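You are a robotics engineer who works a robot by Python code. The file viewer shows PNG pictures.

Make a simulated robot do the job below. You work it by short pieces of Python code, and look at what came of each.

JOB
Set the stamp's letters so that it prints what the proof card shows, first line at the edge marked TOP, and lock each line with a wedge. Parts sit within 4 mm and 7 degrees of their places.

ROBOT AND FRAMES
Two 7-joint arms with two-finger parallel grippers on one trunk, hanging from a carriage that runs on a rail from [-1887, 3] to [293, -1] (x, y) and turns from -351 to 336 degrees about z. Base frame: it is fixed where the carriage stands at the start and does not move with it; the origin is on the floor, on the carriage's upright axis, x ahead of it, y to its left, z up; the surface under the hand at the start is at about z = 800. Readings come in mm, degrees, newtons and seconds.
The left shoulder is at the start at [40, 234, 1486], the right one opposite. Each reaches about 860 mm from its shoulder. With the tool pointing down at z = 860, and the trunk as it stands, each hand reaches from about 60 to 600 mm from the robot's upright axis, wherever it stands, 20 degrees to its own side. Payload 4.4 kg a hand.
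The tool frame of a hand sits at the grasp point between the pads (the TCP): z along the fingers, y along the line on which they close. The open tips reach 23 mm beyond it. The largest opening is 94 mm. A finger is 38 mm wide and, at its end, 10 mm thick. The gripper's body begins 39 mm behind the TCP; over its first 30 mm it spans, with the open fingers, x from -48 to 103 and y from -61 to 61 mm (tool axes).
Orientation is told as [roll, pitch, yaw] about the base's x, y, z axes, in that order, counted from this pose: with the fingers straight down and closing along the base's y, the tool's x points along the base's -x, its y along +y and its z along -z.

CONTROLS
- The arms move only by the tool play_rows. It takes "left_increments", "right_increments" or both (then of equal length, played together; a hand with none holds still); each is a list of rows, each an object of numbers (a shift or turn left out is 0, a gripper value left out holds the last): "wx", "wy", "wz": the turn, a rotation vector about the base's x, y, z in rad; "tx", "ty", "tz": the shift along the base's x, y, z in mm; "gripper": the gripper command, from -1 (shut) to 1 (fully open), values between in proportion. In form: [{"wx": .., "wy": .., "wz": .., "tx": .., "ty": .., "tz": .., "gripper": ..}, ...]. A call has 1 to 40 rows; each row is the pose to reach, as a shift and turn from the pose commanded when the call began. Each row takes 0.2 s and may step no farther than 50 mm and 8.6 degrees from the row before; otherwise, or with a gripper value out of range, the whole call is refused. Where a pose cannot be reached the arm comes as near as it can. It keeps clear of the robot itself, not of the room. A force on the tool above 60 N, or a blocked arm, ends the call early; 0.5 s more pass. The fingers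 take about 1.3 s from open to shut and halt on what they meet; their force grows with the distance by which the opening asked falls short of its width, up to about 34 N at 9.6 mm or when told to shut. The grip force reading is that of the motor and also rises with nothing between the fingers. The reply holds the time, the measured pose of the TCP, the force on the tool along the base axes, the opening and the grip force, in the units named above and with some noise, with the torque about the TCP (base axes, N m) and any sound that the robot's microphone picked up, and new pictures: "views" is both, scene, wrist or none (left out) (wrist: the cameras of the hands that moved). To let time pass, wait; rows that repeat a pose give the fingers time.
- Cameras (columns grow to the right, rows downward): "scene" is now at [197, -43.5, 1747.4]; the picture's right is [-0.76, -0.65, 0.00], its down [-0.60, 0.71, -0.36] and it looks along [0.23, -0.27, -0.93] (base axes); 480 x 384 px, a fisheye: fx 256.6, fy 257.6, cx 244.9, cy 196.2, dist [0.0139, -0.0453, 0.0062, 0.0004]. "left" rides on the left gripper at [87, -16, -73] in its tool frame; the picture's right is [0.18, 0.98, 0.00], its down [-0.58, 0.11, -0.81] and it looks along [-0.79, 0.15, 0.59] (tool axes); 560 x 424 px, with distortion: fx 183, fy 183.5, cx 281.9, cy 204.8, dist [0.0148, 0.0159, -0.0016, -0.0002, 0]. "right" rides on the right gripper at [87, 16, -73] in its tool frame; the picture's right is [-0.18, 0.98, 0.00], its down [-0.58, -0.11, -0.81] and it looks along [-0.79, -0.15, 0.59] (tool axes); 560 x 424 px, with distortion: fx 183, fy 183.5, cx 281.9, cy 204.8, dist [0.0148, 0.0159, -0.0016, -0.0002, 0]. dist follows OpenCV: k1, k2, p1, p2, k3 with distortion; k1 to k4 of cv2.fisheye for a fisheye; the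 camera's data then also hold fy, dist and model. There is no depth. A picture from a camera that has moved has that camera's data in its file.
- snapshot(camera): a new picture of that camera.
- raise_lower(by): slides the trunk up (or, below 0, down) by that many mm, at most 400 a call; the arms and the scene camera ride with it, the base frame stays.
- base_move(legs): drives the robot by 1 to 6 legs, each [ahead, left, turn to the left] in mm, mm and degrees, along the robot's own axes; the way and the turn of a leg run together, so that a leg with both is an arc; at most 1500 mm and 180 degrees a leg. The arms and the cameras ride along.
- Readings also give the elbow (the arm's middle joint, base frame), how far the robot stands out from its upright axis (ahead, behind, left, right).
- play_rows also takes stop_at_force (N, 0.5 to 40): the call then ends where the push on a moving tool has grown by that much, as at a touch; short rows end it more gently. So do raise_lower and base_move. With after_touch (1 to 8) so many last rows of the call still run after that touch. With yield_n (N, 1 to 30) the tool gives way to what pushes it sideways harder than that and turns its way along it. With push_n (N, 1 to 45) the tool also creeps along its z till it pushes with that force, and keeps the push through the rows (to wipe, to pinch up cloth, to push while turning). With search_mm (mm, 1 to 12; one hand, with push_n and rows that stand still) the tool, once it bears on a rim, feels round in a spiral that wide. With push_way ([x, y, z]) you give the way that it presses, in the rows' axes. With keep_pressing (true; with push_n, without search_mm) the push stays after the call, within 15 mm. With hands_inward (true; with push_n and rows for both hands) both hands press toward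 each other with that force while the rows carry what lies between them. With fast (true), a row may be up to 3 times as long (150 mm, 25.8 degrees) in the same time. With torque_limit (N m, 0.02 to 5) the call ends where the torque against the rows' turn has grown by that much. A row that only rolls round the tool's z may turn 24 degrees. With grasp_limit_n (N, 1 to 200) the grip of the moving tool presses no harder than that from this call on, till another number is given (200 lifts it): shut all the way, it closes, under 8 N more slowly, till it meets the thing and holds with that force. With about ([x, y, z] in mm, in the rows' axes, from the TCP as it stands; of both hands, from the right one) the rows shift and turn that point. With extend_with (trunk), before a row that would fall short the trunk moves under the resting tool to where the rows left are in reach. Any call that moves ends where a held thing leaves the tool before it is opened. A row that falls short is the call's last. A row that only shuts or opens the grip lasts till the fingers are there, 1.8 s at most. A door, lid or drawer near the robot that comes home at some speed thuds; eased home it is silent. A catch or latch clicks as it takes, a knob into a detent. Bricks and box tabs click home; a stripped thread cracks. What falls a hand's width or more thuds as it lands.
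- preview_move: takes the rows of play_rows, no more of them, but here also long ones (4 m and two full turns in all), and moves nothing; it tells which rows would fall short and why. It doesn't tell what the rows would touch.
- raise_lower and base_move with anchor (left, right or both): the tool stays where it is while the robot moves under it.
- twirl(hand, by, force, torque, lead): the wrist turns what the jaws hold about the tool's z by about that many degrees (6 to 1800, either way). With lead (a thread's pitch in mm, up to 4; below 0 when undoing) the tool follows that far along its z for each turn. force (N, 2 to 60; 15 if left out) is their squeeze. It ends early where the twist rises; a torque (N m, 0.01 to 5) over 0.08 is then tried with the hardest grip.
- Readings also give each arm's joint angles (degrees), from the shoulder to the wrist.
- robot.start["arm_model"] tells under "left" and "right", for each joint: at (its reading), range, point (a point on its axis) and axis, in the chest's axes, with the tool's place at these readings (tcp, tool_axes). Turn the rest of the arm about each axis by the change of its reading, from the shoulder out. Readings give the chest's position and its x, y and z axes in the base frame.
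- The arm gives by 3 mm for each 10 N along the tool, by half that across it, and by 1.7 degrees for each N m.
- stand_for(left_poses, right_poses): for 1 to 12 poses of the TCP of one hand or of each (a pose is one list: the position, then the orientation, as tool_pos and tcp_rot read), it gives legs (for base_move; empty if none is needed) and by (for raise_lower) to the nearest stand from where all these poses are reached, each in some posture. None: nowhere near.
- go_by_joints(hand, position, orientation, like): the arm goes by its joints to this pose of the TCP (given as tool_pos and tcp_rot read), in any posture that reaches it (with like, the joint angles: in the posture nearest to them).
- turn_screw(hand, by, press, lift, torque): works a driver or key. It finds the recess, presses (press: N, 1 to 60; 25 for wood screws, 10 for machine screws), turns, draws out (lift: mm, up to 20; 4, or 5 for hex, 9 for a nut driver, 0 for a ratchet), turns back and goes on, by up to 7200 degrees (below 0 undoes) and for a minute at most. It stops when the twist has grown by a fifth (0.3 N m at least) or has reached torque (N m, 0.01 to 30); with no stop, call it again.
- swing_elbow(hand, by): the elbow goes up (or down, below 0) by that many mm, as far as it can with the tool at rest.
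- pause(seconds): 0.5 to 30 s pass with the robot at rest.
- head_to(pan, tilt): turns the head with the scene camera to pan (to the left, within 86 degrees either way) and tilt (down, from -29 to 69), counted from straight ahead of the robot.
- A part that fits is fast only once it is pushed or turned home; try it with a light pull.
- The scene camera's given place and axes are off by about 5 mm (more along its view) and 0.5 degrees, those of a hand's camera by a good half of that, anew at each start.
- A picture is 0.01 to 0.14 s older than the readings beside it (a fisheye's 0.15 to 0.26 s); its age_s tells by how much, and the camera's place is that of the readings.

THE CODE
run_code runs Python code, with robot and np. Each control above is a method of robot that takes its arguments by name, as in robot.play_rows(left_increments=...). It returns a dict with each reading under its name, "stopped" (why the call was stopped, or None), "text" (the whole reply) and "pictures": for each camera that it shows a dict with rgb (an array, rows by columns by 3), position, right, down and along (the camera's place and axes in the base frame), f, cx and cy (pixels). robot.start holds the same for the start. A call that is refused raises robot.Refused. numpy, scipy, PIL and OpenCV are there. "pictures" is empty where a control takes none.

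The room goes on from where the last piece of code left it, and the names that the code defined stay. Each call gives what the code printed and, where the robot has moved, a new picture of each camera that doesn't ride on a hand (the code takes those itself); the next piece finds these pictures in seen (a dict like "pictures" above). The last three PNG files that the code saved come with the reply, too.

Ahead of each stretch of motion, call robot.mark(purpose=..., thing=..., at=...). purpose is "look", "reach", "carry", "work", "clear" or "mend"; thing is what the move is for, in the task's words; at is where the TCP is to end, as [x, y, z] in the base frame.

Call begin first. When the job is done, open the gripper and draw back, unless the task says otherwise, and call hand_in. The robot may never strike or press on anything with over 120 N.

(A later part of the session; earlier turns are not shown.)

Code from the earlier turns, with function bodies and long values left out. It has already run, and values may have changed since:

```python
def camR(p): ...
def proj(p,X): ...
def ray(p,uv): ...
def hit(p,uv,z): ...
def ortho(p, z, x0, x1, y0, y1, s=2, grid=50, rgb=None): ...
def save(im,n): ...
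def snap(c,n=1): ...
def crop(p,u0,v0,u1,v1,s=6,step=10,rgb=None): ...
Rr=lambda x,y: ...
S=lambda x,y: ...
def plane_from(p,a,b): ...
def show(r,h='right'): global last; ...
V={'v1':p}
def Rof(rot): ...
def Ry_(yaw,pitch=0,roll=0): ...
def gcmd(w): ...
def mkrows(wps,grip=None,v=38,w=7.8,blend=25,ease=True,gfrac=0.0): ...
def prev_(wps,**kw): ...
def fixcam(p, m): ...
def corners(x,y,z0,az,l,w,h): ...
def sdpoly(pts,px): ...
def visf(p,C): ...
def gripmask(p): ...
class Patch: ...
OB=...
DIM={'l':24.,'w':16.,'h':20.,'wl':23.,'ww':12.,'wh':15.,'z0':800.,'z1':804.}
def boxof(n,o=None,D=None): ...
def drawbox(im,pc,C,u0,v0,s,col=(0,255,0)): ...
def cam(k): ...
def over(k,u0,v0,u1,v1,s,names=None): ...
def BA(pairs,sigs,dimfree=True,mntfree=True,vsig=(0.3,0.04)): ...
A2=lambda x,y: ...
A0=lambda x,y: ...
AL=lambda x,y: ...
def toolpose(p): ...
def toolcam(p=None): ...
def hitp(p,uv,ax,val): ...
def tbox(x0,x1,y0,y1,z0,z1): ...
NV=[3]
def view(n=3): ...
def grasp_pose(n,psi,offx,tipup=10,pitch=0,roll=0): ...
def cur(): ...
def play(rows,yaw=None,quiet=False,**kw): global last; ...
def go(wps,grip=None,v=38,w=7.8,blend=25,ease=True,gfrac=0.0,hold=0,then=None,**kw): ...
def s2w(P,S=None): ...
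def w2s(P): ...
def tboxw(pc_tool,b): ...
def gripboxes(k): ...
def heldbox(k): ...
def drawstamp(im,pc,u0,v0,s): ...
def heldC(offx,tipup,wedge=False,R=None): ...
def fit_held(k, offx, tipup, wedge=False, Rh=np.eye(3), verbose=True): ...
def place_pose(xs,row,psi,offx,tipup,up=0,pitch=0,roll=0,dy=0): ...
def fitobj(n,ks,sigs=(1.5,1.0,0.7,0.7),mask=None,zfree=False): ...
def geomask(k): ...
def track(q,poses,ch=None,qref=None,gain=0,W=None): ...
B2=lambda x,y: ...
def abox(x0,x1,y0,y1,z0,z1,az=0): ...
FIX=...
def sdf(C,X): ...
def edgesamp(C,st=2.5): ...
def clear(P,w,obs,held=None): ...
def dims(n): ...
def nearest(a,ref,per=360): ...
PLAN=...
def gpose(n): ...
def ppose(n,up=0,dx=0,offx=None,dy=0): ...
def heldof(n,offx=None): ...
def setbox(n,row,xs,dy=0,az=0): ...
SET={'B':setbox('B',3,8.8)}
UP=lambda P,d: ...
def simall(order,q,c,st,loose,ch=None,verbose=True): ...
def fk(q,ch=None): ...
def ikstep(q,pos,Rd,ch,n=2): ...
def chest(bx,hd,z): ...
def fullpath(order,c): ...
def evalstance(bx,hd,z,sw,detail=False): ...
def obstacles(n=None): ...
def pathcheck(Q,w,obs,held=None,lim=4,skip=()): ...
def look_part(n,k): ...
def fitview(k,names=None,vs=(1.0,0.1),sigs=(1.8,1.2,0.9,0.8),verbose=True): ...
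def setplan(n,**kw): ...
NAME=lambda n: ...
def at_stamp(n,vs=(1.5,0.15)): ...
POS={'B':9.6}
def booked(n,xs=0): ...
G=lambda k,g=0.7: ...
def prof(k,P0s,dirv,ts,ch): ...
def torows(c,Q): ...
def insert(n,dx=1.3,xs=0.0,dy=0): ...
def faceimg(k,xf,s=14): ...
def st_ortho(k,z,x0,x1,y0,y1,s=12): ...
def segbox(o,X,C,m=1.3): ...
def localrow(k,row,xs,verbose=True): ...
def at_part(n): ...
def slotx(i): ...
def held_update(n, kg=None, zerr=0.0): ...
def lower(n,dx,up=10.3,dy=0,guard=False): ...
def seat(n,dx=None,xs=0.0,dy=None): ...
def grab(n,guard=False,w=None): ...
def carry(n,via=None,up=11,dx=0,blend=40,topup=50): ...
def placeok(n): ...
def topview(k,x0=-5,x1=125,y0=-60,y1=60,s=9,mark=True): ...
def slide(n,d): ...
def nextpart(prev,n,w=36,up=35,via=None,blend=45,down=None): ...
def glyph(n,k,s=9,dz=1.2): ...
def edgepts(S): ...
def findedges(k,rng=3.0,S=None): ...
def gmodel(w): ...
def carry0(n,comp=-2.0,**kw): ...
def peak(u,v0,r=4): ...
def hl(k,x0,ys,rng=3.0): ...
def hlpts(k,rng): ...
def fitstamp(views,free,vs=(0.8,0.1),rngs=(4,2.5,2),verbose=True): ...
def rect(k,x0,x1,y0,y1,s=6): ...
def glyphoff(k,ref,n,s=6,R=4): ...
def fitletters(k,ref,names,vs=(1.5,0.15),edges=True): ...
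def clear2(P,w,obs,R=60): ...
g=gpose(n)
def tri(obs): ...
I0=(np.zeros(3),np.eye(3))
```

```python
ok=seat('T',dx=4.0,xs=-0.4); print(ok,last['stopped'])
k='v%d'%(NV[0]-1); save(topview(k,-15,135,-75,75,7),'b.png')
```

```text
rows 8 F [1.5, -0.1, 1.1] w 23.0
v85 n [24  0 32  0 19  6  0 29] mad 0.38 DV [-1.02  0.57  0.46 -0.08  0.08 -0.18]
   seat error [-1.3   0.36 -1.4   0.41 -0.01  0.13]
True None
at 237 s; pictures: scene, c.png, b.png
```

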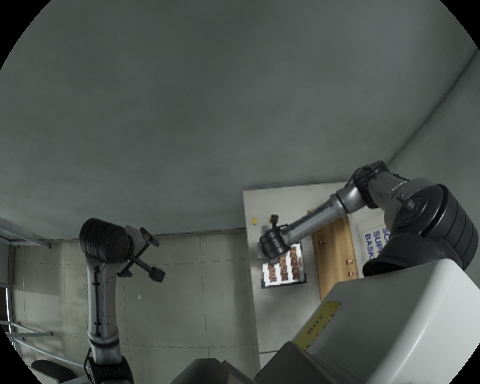

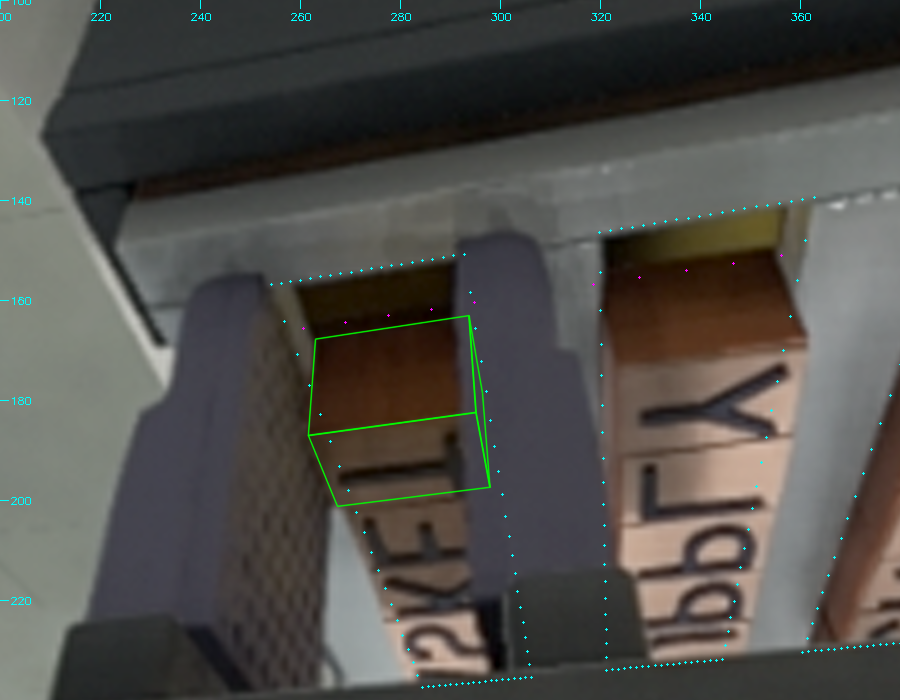

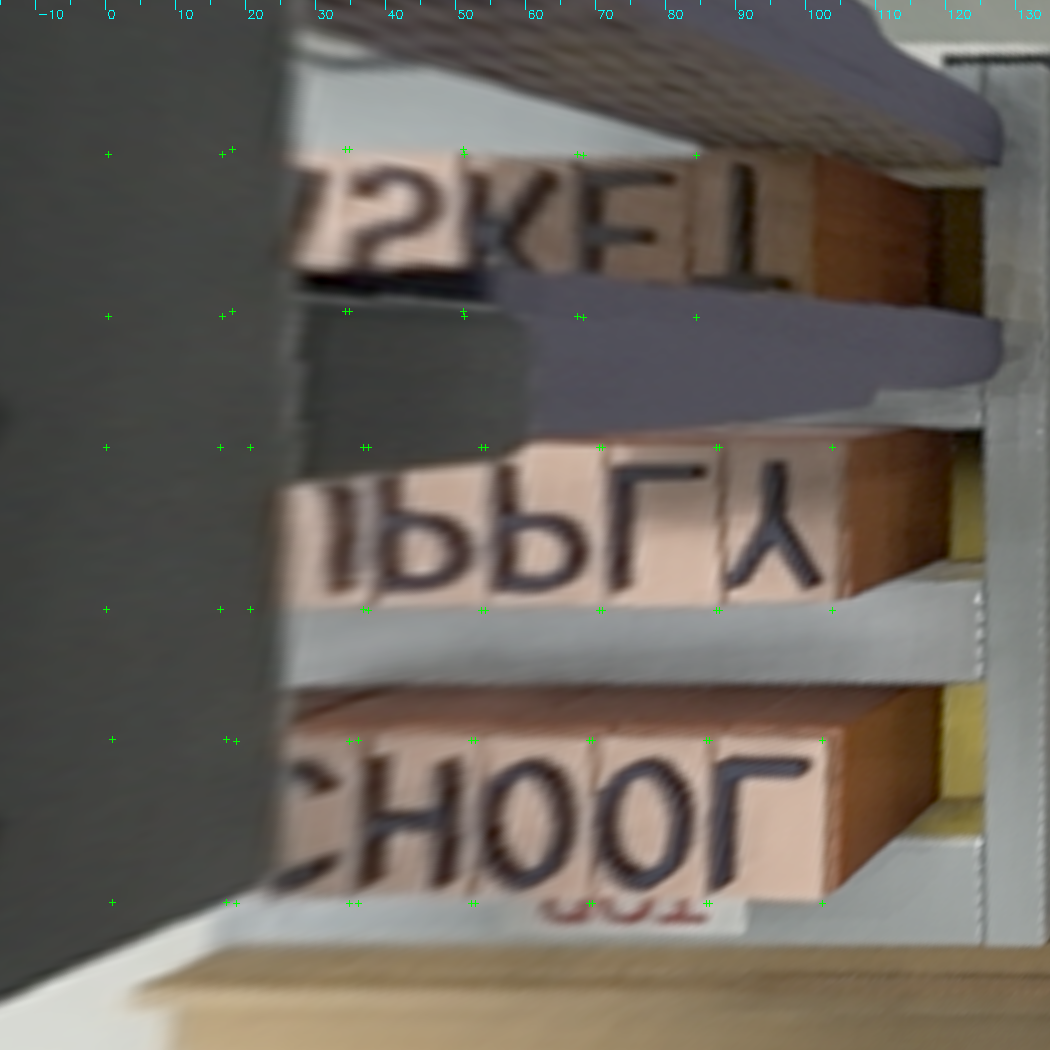

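```python
for n_,x_ in zip(['B','A','S3','K','E'],[8.4,25.2,42.0,58.7,75.5]): POS[n_]=x_; SET[n_]=setbox(n_,3,x_,0)
for n_,x_ in zip(['U','P2','P1','L1','Y'],[29.5,46.3,63.0,79.8,96.5]): POS[n_]=x_; SET[n_]=setbox(n_,2,x_,0)
POS['L2']=94.7; SET['L2']=setbox('L2',1,94.7,0)
setplan('W2',row=1,tu=10.9,offx=-13.0); setplan('W3',row=2,tu=10.9,offx=-13.0); setplan('W1',row=3,tu=10.9,offx=14.2)
print(dims('W2'),[OB[w] for w in ('W1','W2','W3')])
for w in ('W2','W3','W1'): print(w,gpose(w).round(1),[(float(a),b,c) for a,b,c in clear(gpose(w),36,obstacles(w))[:3]])
k=nextpart('T','W2',w=36,down=0)
```

```text
(np.float64(23.677987745466442), np.float64(13.577078761904142), np.float64(15.661434945248933)) [[np.float64(573.7065035969672), np.float64(-57.207249123107445), np.float64(-19.09731042940579), 0], [np.float64(643.0287311309095), np.float64(-22.860019951036236), np.float64(15.096343751619827), 0], [np.float64(646.8240876389112), np.float64(43.46037099710004), np.float64(-15.463070314366508), 0]]
W2 [645.8 -35.6 832.6 105.1   0.    0. ] [(8.1, 'f+0', 'table'), (8.1, 'f-0', 'table')]
W3 [642.7  31.1 832.6  74.5   0.    0. ] [(8.1, 'f+0', 'table'), (8.1, 'f-0', 'table')]
W1 [579.6 -44.2 832.6  70.9   0.    5. ] [(5.7, 'body', 'frame'), (5.7, 'f-0', 'table'), (8.5, 'f+1', 'holder')]
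   booked T 91.49 slot 93.2 dy 0.22
   path: rows 14 clear (np.float64(3.7), 'f+0', 'E', [501.0, 6.0, 899.0, 180.0, -0.0, 0.0]) elbow ymin -302 xmax 603 j4 margin 38
t 241.5 stop None | pos [647.1, -35.5, 865.5] rot [0.3, 0.2, 104.6] F [-0.3, 0.2, 0.1] w 36.1 g 0.0
   q [1.7, 41.1, -47.7, 83.3, 33.8, -56.9, -25.6] elbow [581.4, -282.0, 1227.0] out [495.0, 94.0, 406.0, 547.0] []
v86 DV [-1.09  0.21  1.62  0.25 -0.14 -0.07] {'W1': [-0.0, -0.3, 0.5], 'W2': [-0.6, 0.0, 1.6], 'W3': [-0.6, -0.2, 0.1]}
   raw z 866.99 cur [647.12 -35.78 865.8  104.58   0.44   0.1 ] grasp [645.54 -35.48 832.64 106.72   0.     0.  ] 
   clear [(8.1, 'f+0', 'table'), (8.1, 'f-0', 'table')]
at 241 s; pictures: scene, a.png
```

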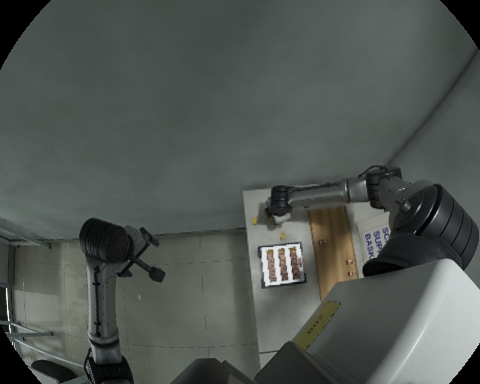

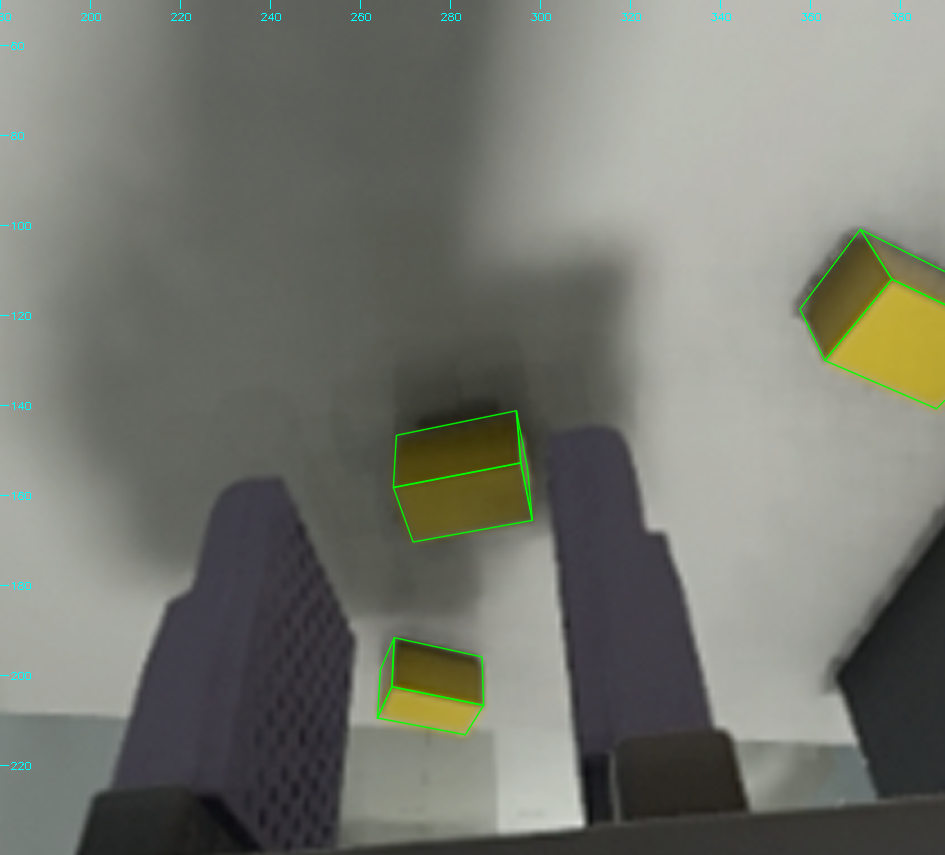

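```python
k='v86'
im=crop(V[k],345,90,425,150,12,10,rgb=G(k,0.7)); save(im,'a.png')
im=crop(V[k],250,130,320,220,11,10,rgb=G(k,0.5)); save(im,'b.png')
```

```text
at 241 s; pictures: a.png, b.png
```

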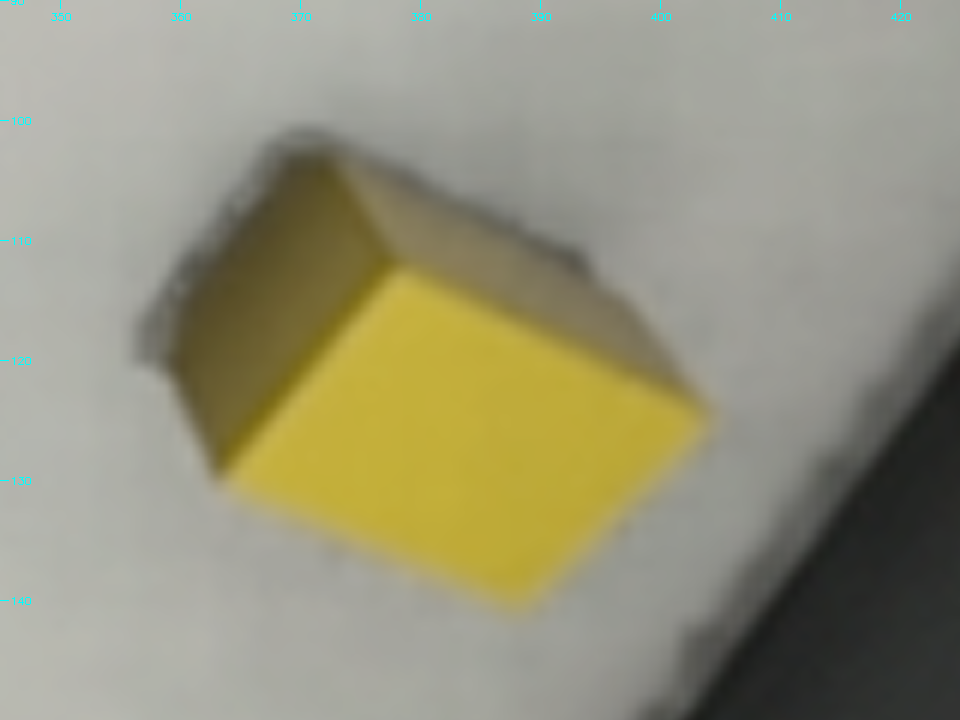

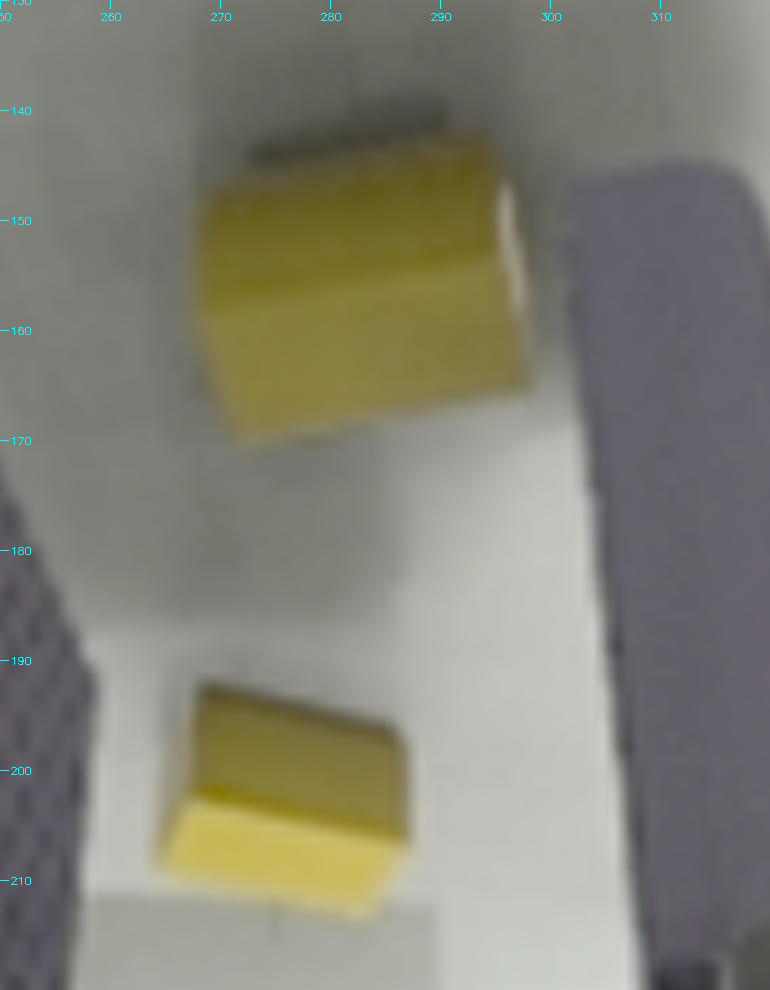

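```python
ok=grab('W2'); print(ok)
def showheld(n,f='a.png'):
    k='v%d'%(NV[0]-1); V[k]['held']=heldof(n)
    a=crop(V[k],235,135,325,215,6,10,rgb=G(k,0.5)); b=a.copy(); drawbox(b,cam(k),heldbox(k)[0],235,135,6); save(np.concatenate([np.asarray(a),np.asarray(b)],1),f)
showheld('W2')
```

```text
grasped w 23.0 g 20.4 at [-0.27 -0.86  2.29  0.26 -0.41 -0.01] ze 2.14
   in hand offx -15.88 (plan -13.00) tu 13.04
True
at 243 s; pictures: scene, a.png
```

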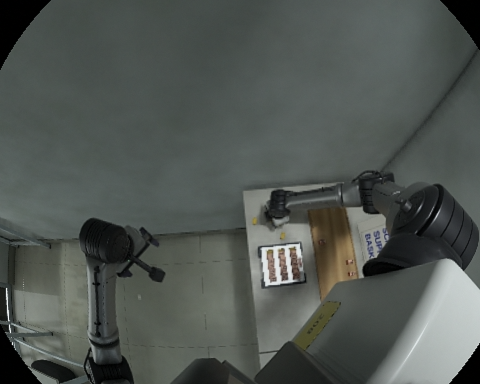

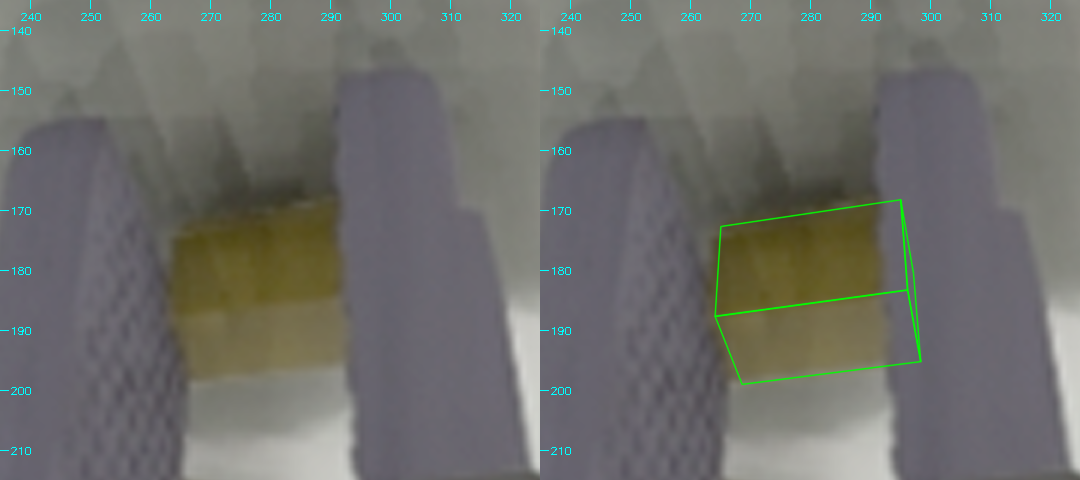

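```python
k='v%d'%(NV[0]-1); V[k]['set']=dict(SET)
ob={w:list(OB[w]) for w in OB}
fitview(k,names=['W1','W3'],vs=(1.2,0.1)); print(cur().round(2), 'tu',cur()[2]-23-DIM['z0'])
for w in ob: OB[w]=ob[w]
c=cur(); print('wedge in tool axes',(Ry_(*c[3:]).T@(np.r_[OB['W2'][:2],DIM['z0']]-c[:3])).round(2))
for tu in (11,12,13):
    setplan('W2',tu=tu,offx=-13-(tu-10.9)*1.2); held_update('W2'); print(fit_held(k,PLAN['W2'][4],tu,True,Ry_(0,0,0).T@Ry_(0,0,0),verbose=False))
```

```text
v87 DV [-0.08 -1.4   2.11  0.25 -0.05 -0.06] {'W1': [0.2, -0.4, -0.1]}
[645.4  -35.75 832.17 106.98  -0.15  -0.04] tu 10.427860773794237
wedge in tool axes [-13.13  -0.9   33.46]
   in hand offx -13.73 (plan -13.12) tu 11.00
{'bot': (np.float64(-0.16765810136176862), np.float64(0.19835889339447021)), 'top': (np.float64(-0.002492740931561875), np.float64(0.09473621845245361)), 'left': (np.float64(0.05136019467404973), np.float64(0.3905805014073849))}
   in hand offx -14.85 (plan -14.32) tu 12.00
{'bot': (np.float64(0.03196511104688494), np.float64(0.19796114414930344)), 'top': (np.float64(0.008480521680790028), np.float64(0.09282678365707397)), 'left': (np.float64(-0.28803632763403303), np.float64(0.38899995386600494))}
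   in hand offx -15.87 (plan -15.52) tu 13.00
{'bot': (np.float64(0.13178694279304964), np.float64(0.19437391310930252)), 'top': (np.float64(0.0416689568750009), np.float64(0.09308069944381714)), 'left': (np.float64(-0.6441152549887234), np.float64(0.3868350200355053))}
at 243 s; pictures: none, as the robot has not moved
```

```python
setplan('W2',tu=11.0,offx=-13.7)
k=carry('W2',dx=5.0,up=11.5); print((cur()-ppose('W2')).round(2),placeok('W2'))
save(topview(k,-15,135,-75,75,7),'c.png')
```

```text
path: rows 16 clear (np.float64(4.2), 'held', 'frame', [527.0, -79.0, 908.0, 180.0, 0.0, 0.0]) elbow ymin -335 xmax 617 j4 margin 32
t 246.8 stop None | pos [527.7, -79.4, 909.2] rot [-0.2, 0.1, 179.8] F [0.4, 0.1, 0.0] w 23.0 g 20.7
   q [2.1, 51.9, -70.7, 105.4, 20.3, -57.1, -69.1] elbow [607.5, -325.2, 1276.8] out [495.0, 94.0, 406.0, 589.0] []
v88 n [19  0 16  9  7 11  0 18] mad 0.19 DV [-0.48  0.38  0.37 -0.05 -0.02  0.01]
held {'bot': [2.42, 0.34], 'top': [-2.95, 0.03], 'left': [0.42, 0.47]}
   cur [526.19 -79.27 911.49 179.7   -0.14  -0.31] place [522.38 -78.28 896.64 179.81   0.     0.  ]
[ 3.81 -1.   14.85 -0.12 -0.14 -0.31] False
at 247 s; pictures: scene, b.png, c.png
```

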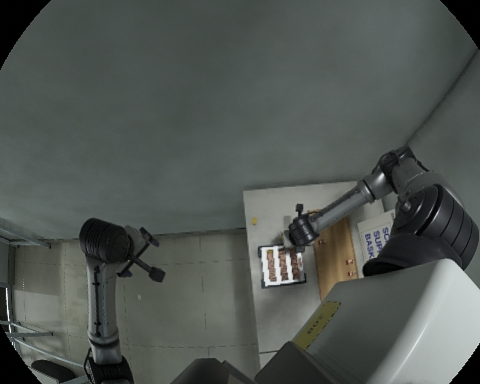

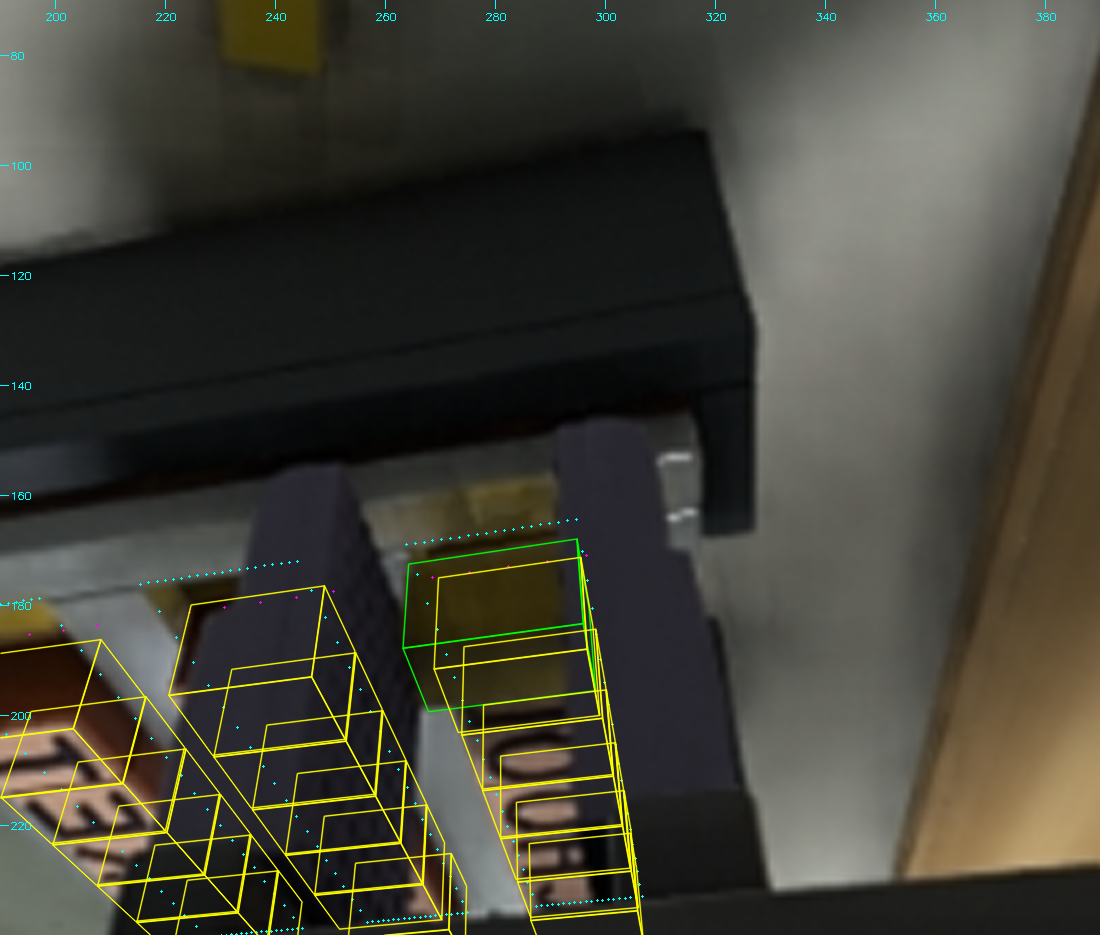

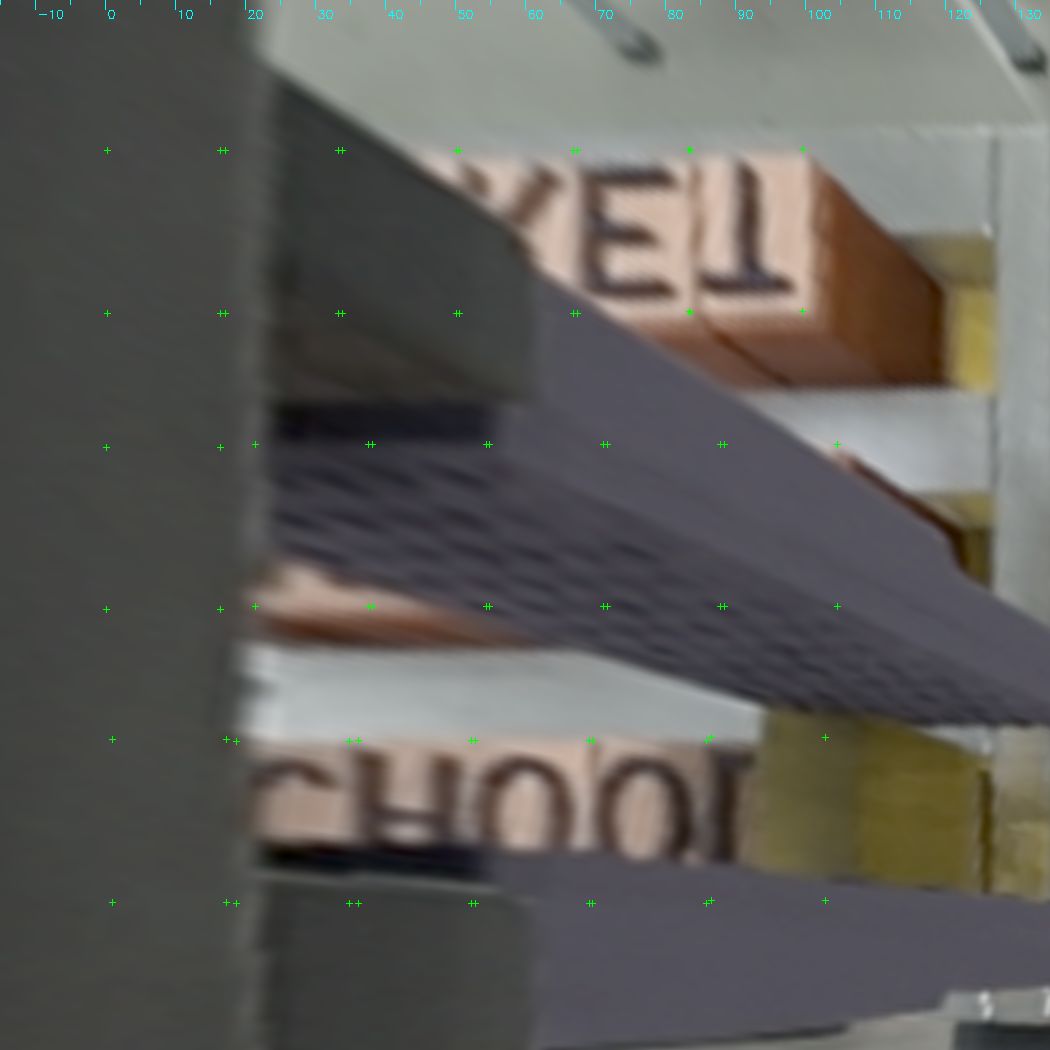

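```python
k='v88'
showheld('W2')
print([(n,glyphoff(k,'v85',n)) for n in ['C','H','O2','O1','E','T']])
print([(n,glyphoff(k,'v84',n)) for n in ['C','H','O2','O1']])
im=drawstamp(crop(V[k],140,120,340,240,5.5,20,rgb=G(k,0.55)),cam(k),140,120,5.5); save(im,'b.png')
print(last['right_tool_pos'], cur())
```

```text
[('C', (array([-4.        ,  1.66666667]), 0.5507128238677979)), ('H', (array([-0.33333333, -4.        ]), 0.42995694279670715)), ('O2', (array([-0.5,  0.5]), 0.6165294051170349)), ('O1', (array([-0.16666667,  0.5       ]), 0.6909527778625488)), ('E', (array([0.16666667, 0.16666667]), 0.7753965258598328)), ('T', (array([ 0.5       , -0.16666667]), 0.8982841968536377))]
[('C', (array([-1.        ,  1.33333333]), 0.5061392784118652)), ('H', (array([-0.5, -4. ]), 0.41646942496299744)), ('O2', (array([-0.66666667,  0.33333333]), 0.5917097926139832)), ('O1', (array([-0.16666667,  0.33333333]), 0.6489173173904419))]
[527.7, -79.4, 909.2] [526.18823193 -79.27369673 911.4902405  179.69983488  -0.13858099  -0.31053905]
at 247 s; pictures: a.png, b.png
```

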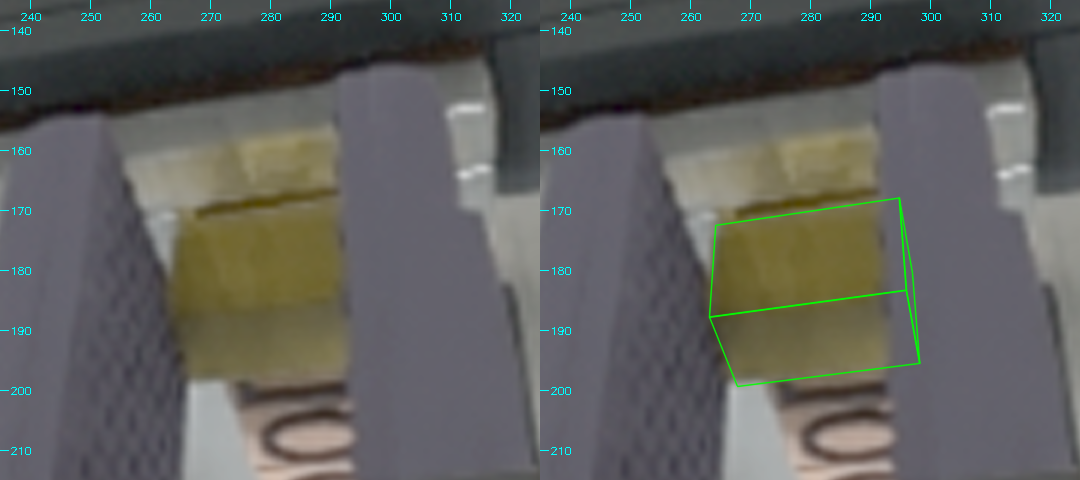

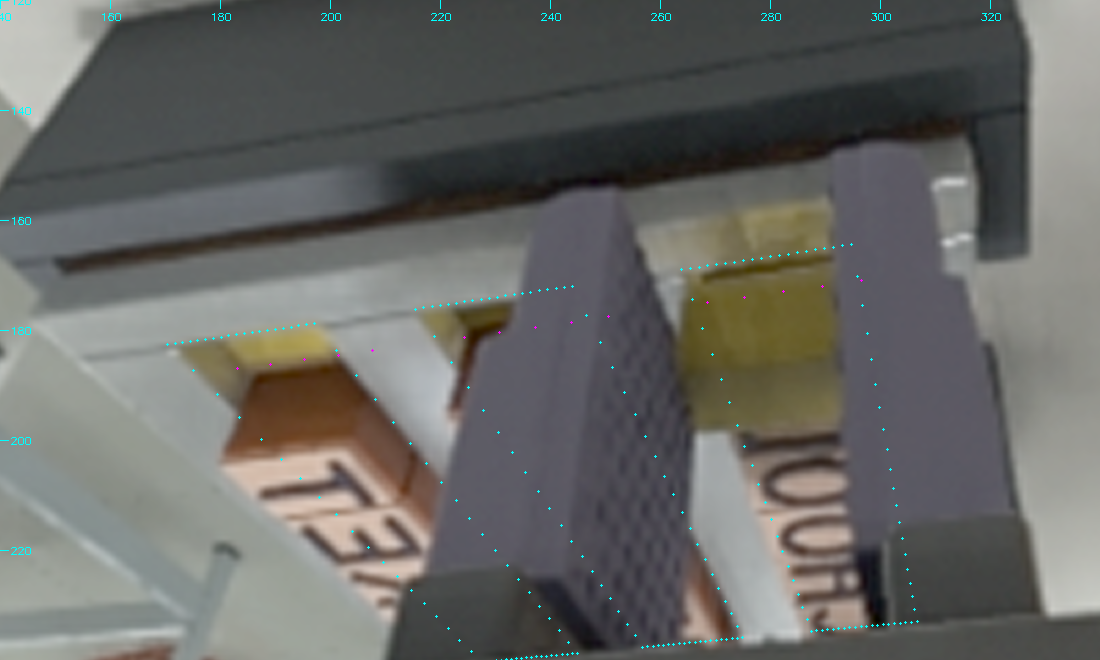

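```python
def wedge_in(n,st,dy=-0.35,f=3):
    c=cur(); Q=[ppose(n,up=u,dx=d,dy=dy) for u,d in st]
    robot.mark(purpose='work',thing=NAME(n),at=[float(x) for x in Q[-1][:3]])
    r=play(torows(c,Q),stop_at_force=f,quiet=True); print('   rows',len(Q),'F',r['right_contact_force'],'w',r['right_grip_width'])
    k=view(4); V[k]['held']=heldof(n); V[k]['set']=dict(SET); fitstamp([k],[],vs=(1.2,0.15),rngs=(4,2.5,2))
    e=cur()-ppose(n); print('   error',e.round(2)); showheld(n); save(topview(k,-15,135,-75,75,7),'c.png'); return k
print(NAME('W2'))
k=wedge_in('W2',[(12,2.8),(9.9,1.6),(9.4,0),(9.2,-1.4),(7.6,-1.3),(5.8,-1.2),(3.8,-1.1),(2,-1.0),(0.8,-0.9),(-0.5,-0.9),(-1.7,-0.9)])
```

```text
wedge
   NOTE ['heard: snap', "stopped in row 10 (right hand): the force on the tool changed by as much as was asked; the commanded pose now lies on the row's line, as far along as the tool got"]
   rows 11 F [0.6, -0.7, -1.7] w 23.0
v89 n [21  0 14  8  3 12  0 18] mad 0.23 DV [ 0.7   0.81  0.01 -0.1  -0.01 -0.03]
   error [-1.05 -0.15  0.88 -0.11 -0.19  0.07]
at 249 s; pictures: scene, a.png, c.png
```

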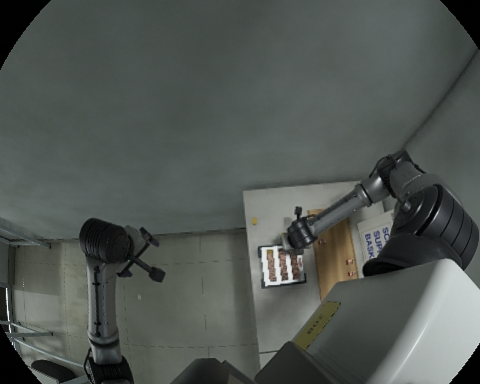

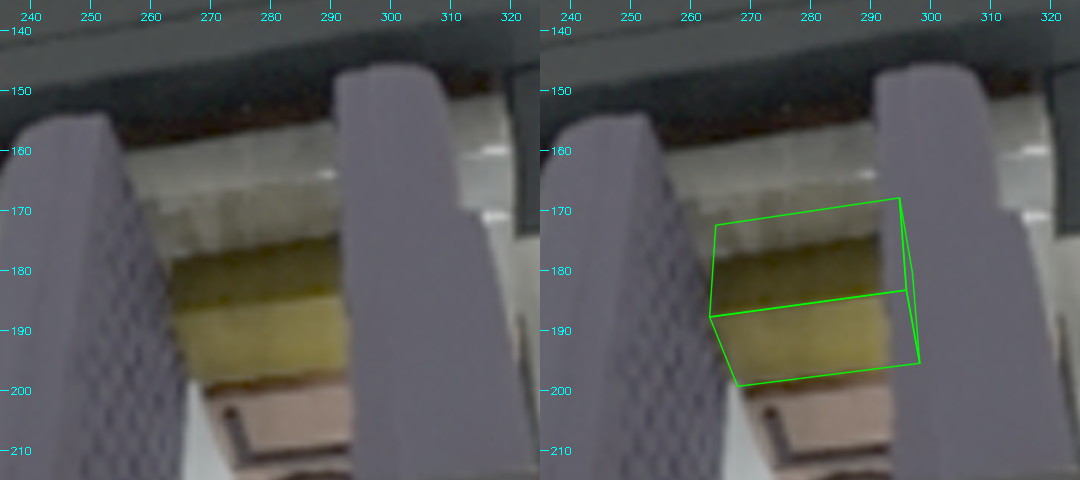

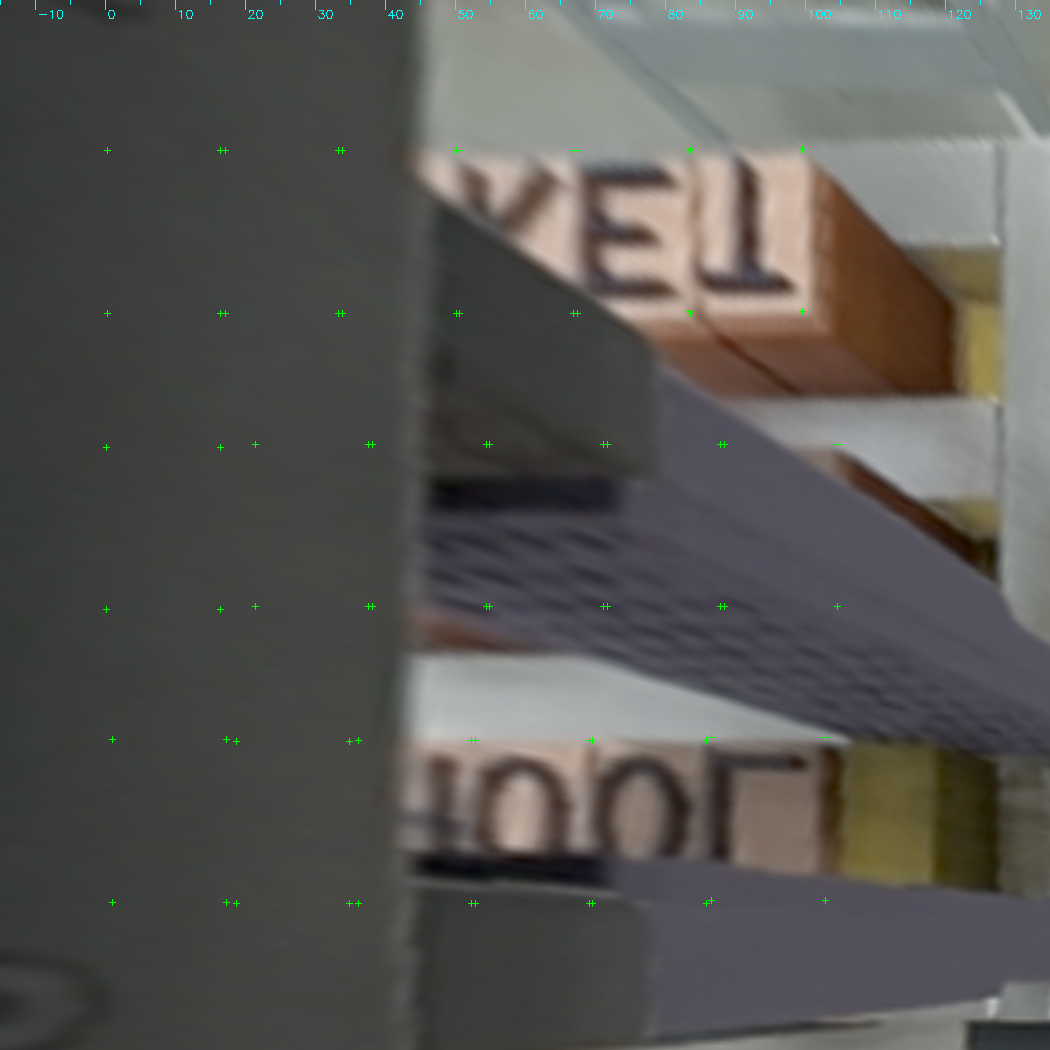

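```python
def pulltest(n,f=2.5):
    c=cur(); robot.mark(purpose='work',thing=NAME(n),at=[float(x) for x in c[:3]+[0,0,1]])
    r=play([dict(tz=z) for z in (0.7,1.4,2.1,2.8)],stop_at_force=f,quiet=True); print('   F',r['right_contact_force'],'w',r['right_grip_width'],'pos',r['right_tool_pos'])
    k=view(4); V[k]['held']=heldof(n); V[k]['set']=dict(SET); fitstamp([k],[],vs=(1.2,0.15),rngs=(4,2.5,2)); print('   error',(cur()-ppose(n)).round(2)); showheld(n); return r
print(last['right_tool_pos'])
r=pulltest('W2'); print(r['text'])
```

```text
[521.4, -77.5, 895.6]
   F [-0.5, 0.9, -3.5] w 23.0 pos [521.6, -78.0, 897.8]
v90 n [21  0 14  8  3 11  0 13] mad 0.22 DV [ 0.9  -0.54  1.9  -0.07  0.05 -0.09]
   error [-0.53 -0.23  1.67  0.01  0.12  0.16]
time_s: 250.4
left_tool_pos: [475.5, 359.7, 1206.9]
left_tcp_rot: [0.0, 0.0, 44.1]
left_contact_force: [-0.1, 0.0, 0.2]
left_ft_torque: [-0.01, -0.04, -0.02]
left_grip_width: 94.0
left_grasp_force: 0.1
left_joint angles: [38.7, 18.7, -51.8, 108.3, 45.2, -114.4, 62.4]
left_elbow: [177.4, 434.7, 1254.6]
right_tool_pos: [521.6, -78.0, 897.8]
right_tcp_rot: [0.4, 0.2, 179.7]
right_contact_force: [-0.5, 0.9, -3.5]
right_ft_torque: [-0.06, -0.13, -0.01]
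right_grip_width: 23.0
right_grasp_force: 21.3
right_joint angles: [2.0, 50.1, -71.1, 103.1, 19.6, -56.9, -69.1]
right_elbow: [598.4, -320.4, 1264.0]
right joints allow a turn about the tool's z of: [260.0, -160.0]
trunk travel left (down, up): [-663.0, 107.0]
robot x, y, heading: [210.0, 0.0, 44.3]
stands out: [495.0, 94.0, 406.0, 581.0]
chest position: [208.8, -0.5, 1525.1]
chest axes: [[0.7165, 0.6975, -0.0001], [-0.6975, 0.7165, 0.0002], [0.0002, -0.0001, 1.0]]
head pan, tilt: [-49.6, 68.8]
at 250 s; pictures: scene, a.png
```

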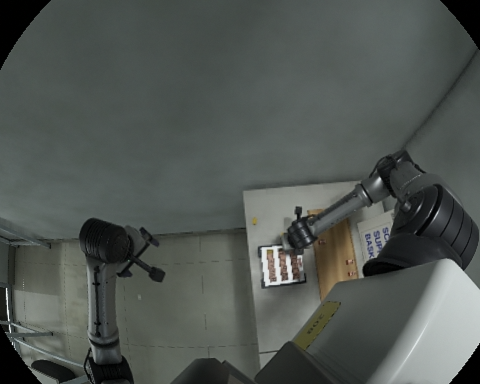

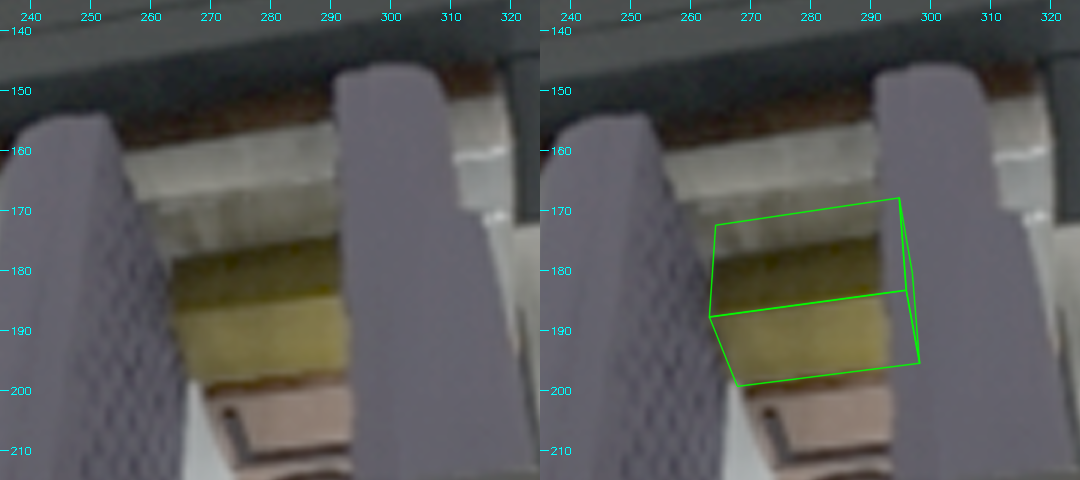

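```python
c=cur(); robot.mark(purpose='work',thing='wedge',at=[float(x) for x in c[:3]-[0,0,3.3]])
r=play([dict(tz=z) for z in (-1.2,-2.2,-2.9,-3.4)],stop_at_force=5.5,quiet=True); print(r['right_contact_force'],r['right_tool_pos'],r['stopped'])
k=view(4); V[k]['held']=heldof('W2'); V[k]['set']=dict(SET); fitstamp([k],[],vs=(1.2,0.15),rngs=(4,2.5,2)); print((cur()-ppose('W2')).round(2))
save(np.concatenate([np.asarray(crop(V[q],130,90,340,190,5,20,rgb=G(q,0.5))) for q in ('v89',k)],0),'a.png')
```

```text
[0.6, -0.6, -2.0] [521.6, -78.1, 895.7] None
v91 n [21  0 14  8  3 11  0 18] mad 0.22 DV [ 0.41  0.63  0.18 -0.09 -0.02 -0.06]
[-1.05 -0.17  1.23 -0.18 -0.08  0.16]
at 251 s; pictures: scene, a.png
```

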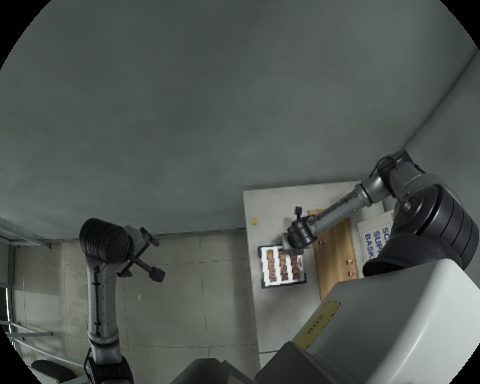

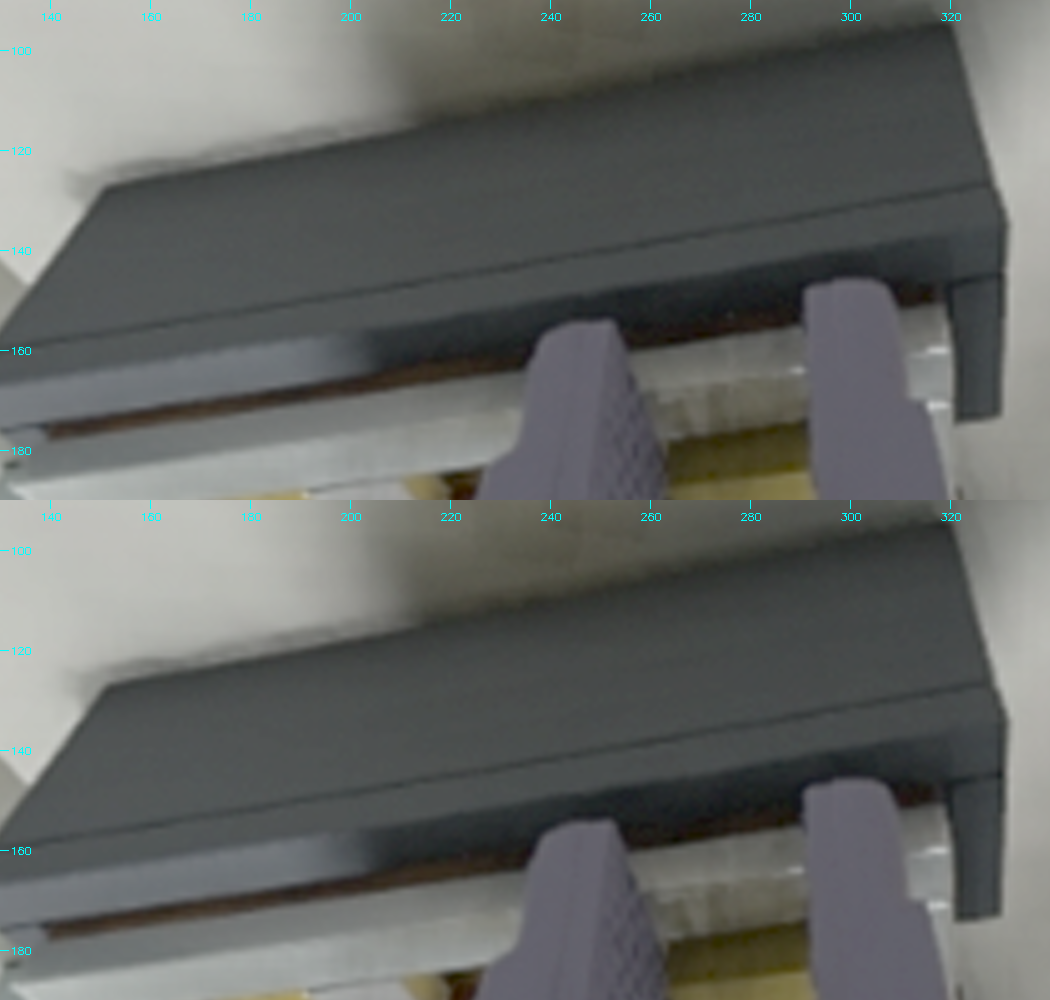

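```python
POS['L2']=94.0; SET['L2']=setbox('L2',1,94.0,0)
k=nextpart('W2','W3',w=36,down=0.8)
```

```text
booked W2 108.62 slot 109.7 dy -0.19
   path: rows 17 clear (np.float64(4.2), 'f-0', 'L2', [521.0, -78.0, 901.0, 180.0, -0.0, 0.0]) elbow ymin -329 xmax 611 j4 margin 35
t 255.9 stop None | pos [641.9, 31.7, 865.2] rot [0.3, 0.2, 74.9] F [0.0, 0.5, -0.8] w 35.9 g 0.1
   q [3.1, 30.1, -39.2, 79.0, 28.3, -64.6, -1.6] elbow [550.7, -232.7, 1195.0] out [495.0, 94.0, 406.0, 488.0] []
v92 DV [-0.53 -0.57 -0.38  0.14 -0.02 -0.01] {'W3': [-0.1, 1.0, -0.6]}
   raw z 867.88 cur [642.63  29.5  867.43  74.87   0.35   0.36] grasp [641.97  31.96 832.64  74.02   0.     0.  ] 
   clear [(8.1, 'f+0', 'table'), (8.1, 'f-0', 'table')]
at 256 s; pictures: scene, a.png
```

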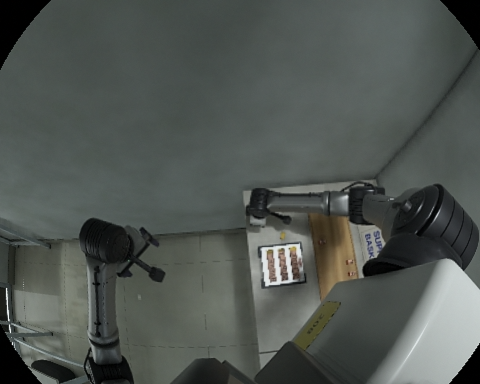

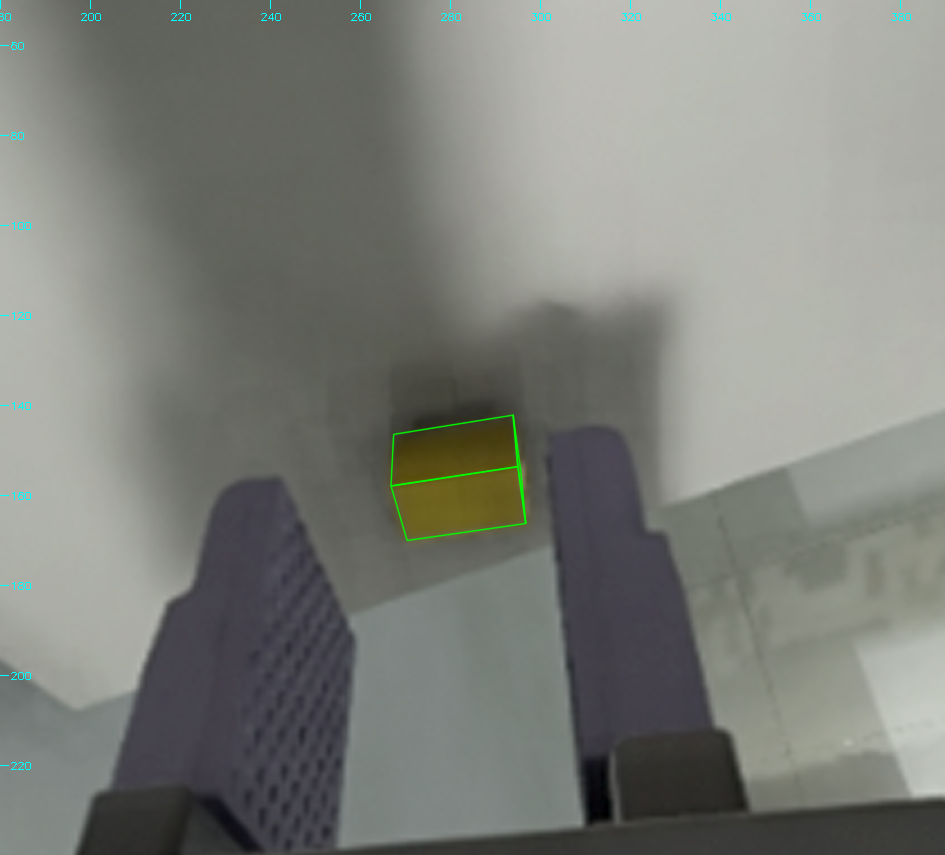

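```python
setplan('W3',tu=11.1,offx=-12.6)
ok=grab('W3'); print(ok,last['right_tool_pos']); showheld('W3')
k='v%d'%(NV[0]-1)
for tu in (10.5,11.5,12.5):
    r_=fit_held(k,PLAN['W3'][4]-(tu-PLAN['W3'][5])*1.1,tu,True,Ry_(0,0,0).T@Ry_(0,0,0),verbose=False); print(tu,{a:np.round(b,2).tolist() for a,b in r_.items()})
```

```text
grasped w 22.8 g 20.4 at [-0.53  1.21  0.83  0.2  -0.43 -0.41] ze 0.54
   in hand offx -13.38 (plan -12.60) tu 11.64
True [641.6, 36.0, 831.7]
10.5 {'bot': [-0.05, 0.23], 'top': [-0.12, 0.08], 'left': [-0.43, 0.4]}
11.5 {'bot': [0.16, 0.22], 'top': [-0.03, 0.07], 'left': [-0.82, 0.4]}
12.5 {'bot': [0.36, 0.22], 'top': [0.0, 0.07], 'left': [-1.21, 0.4]}
at 258 s; pictures: scene, a.png
```

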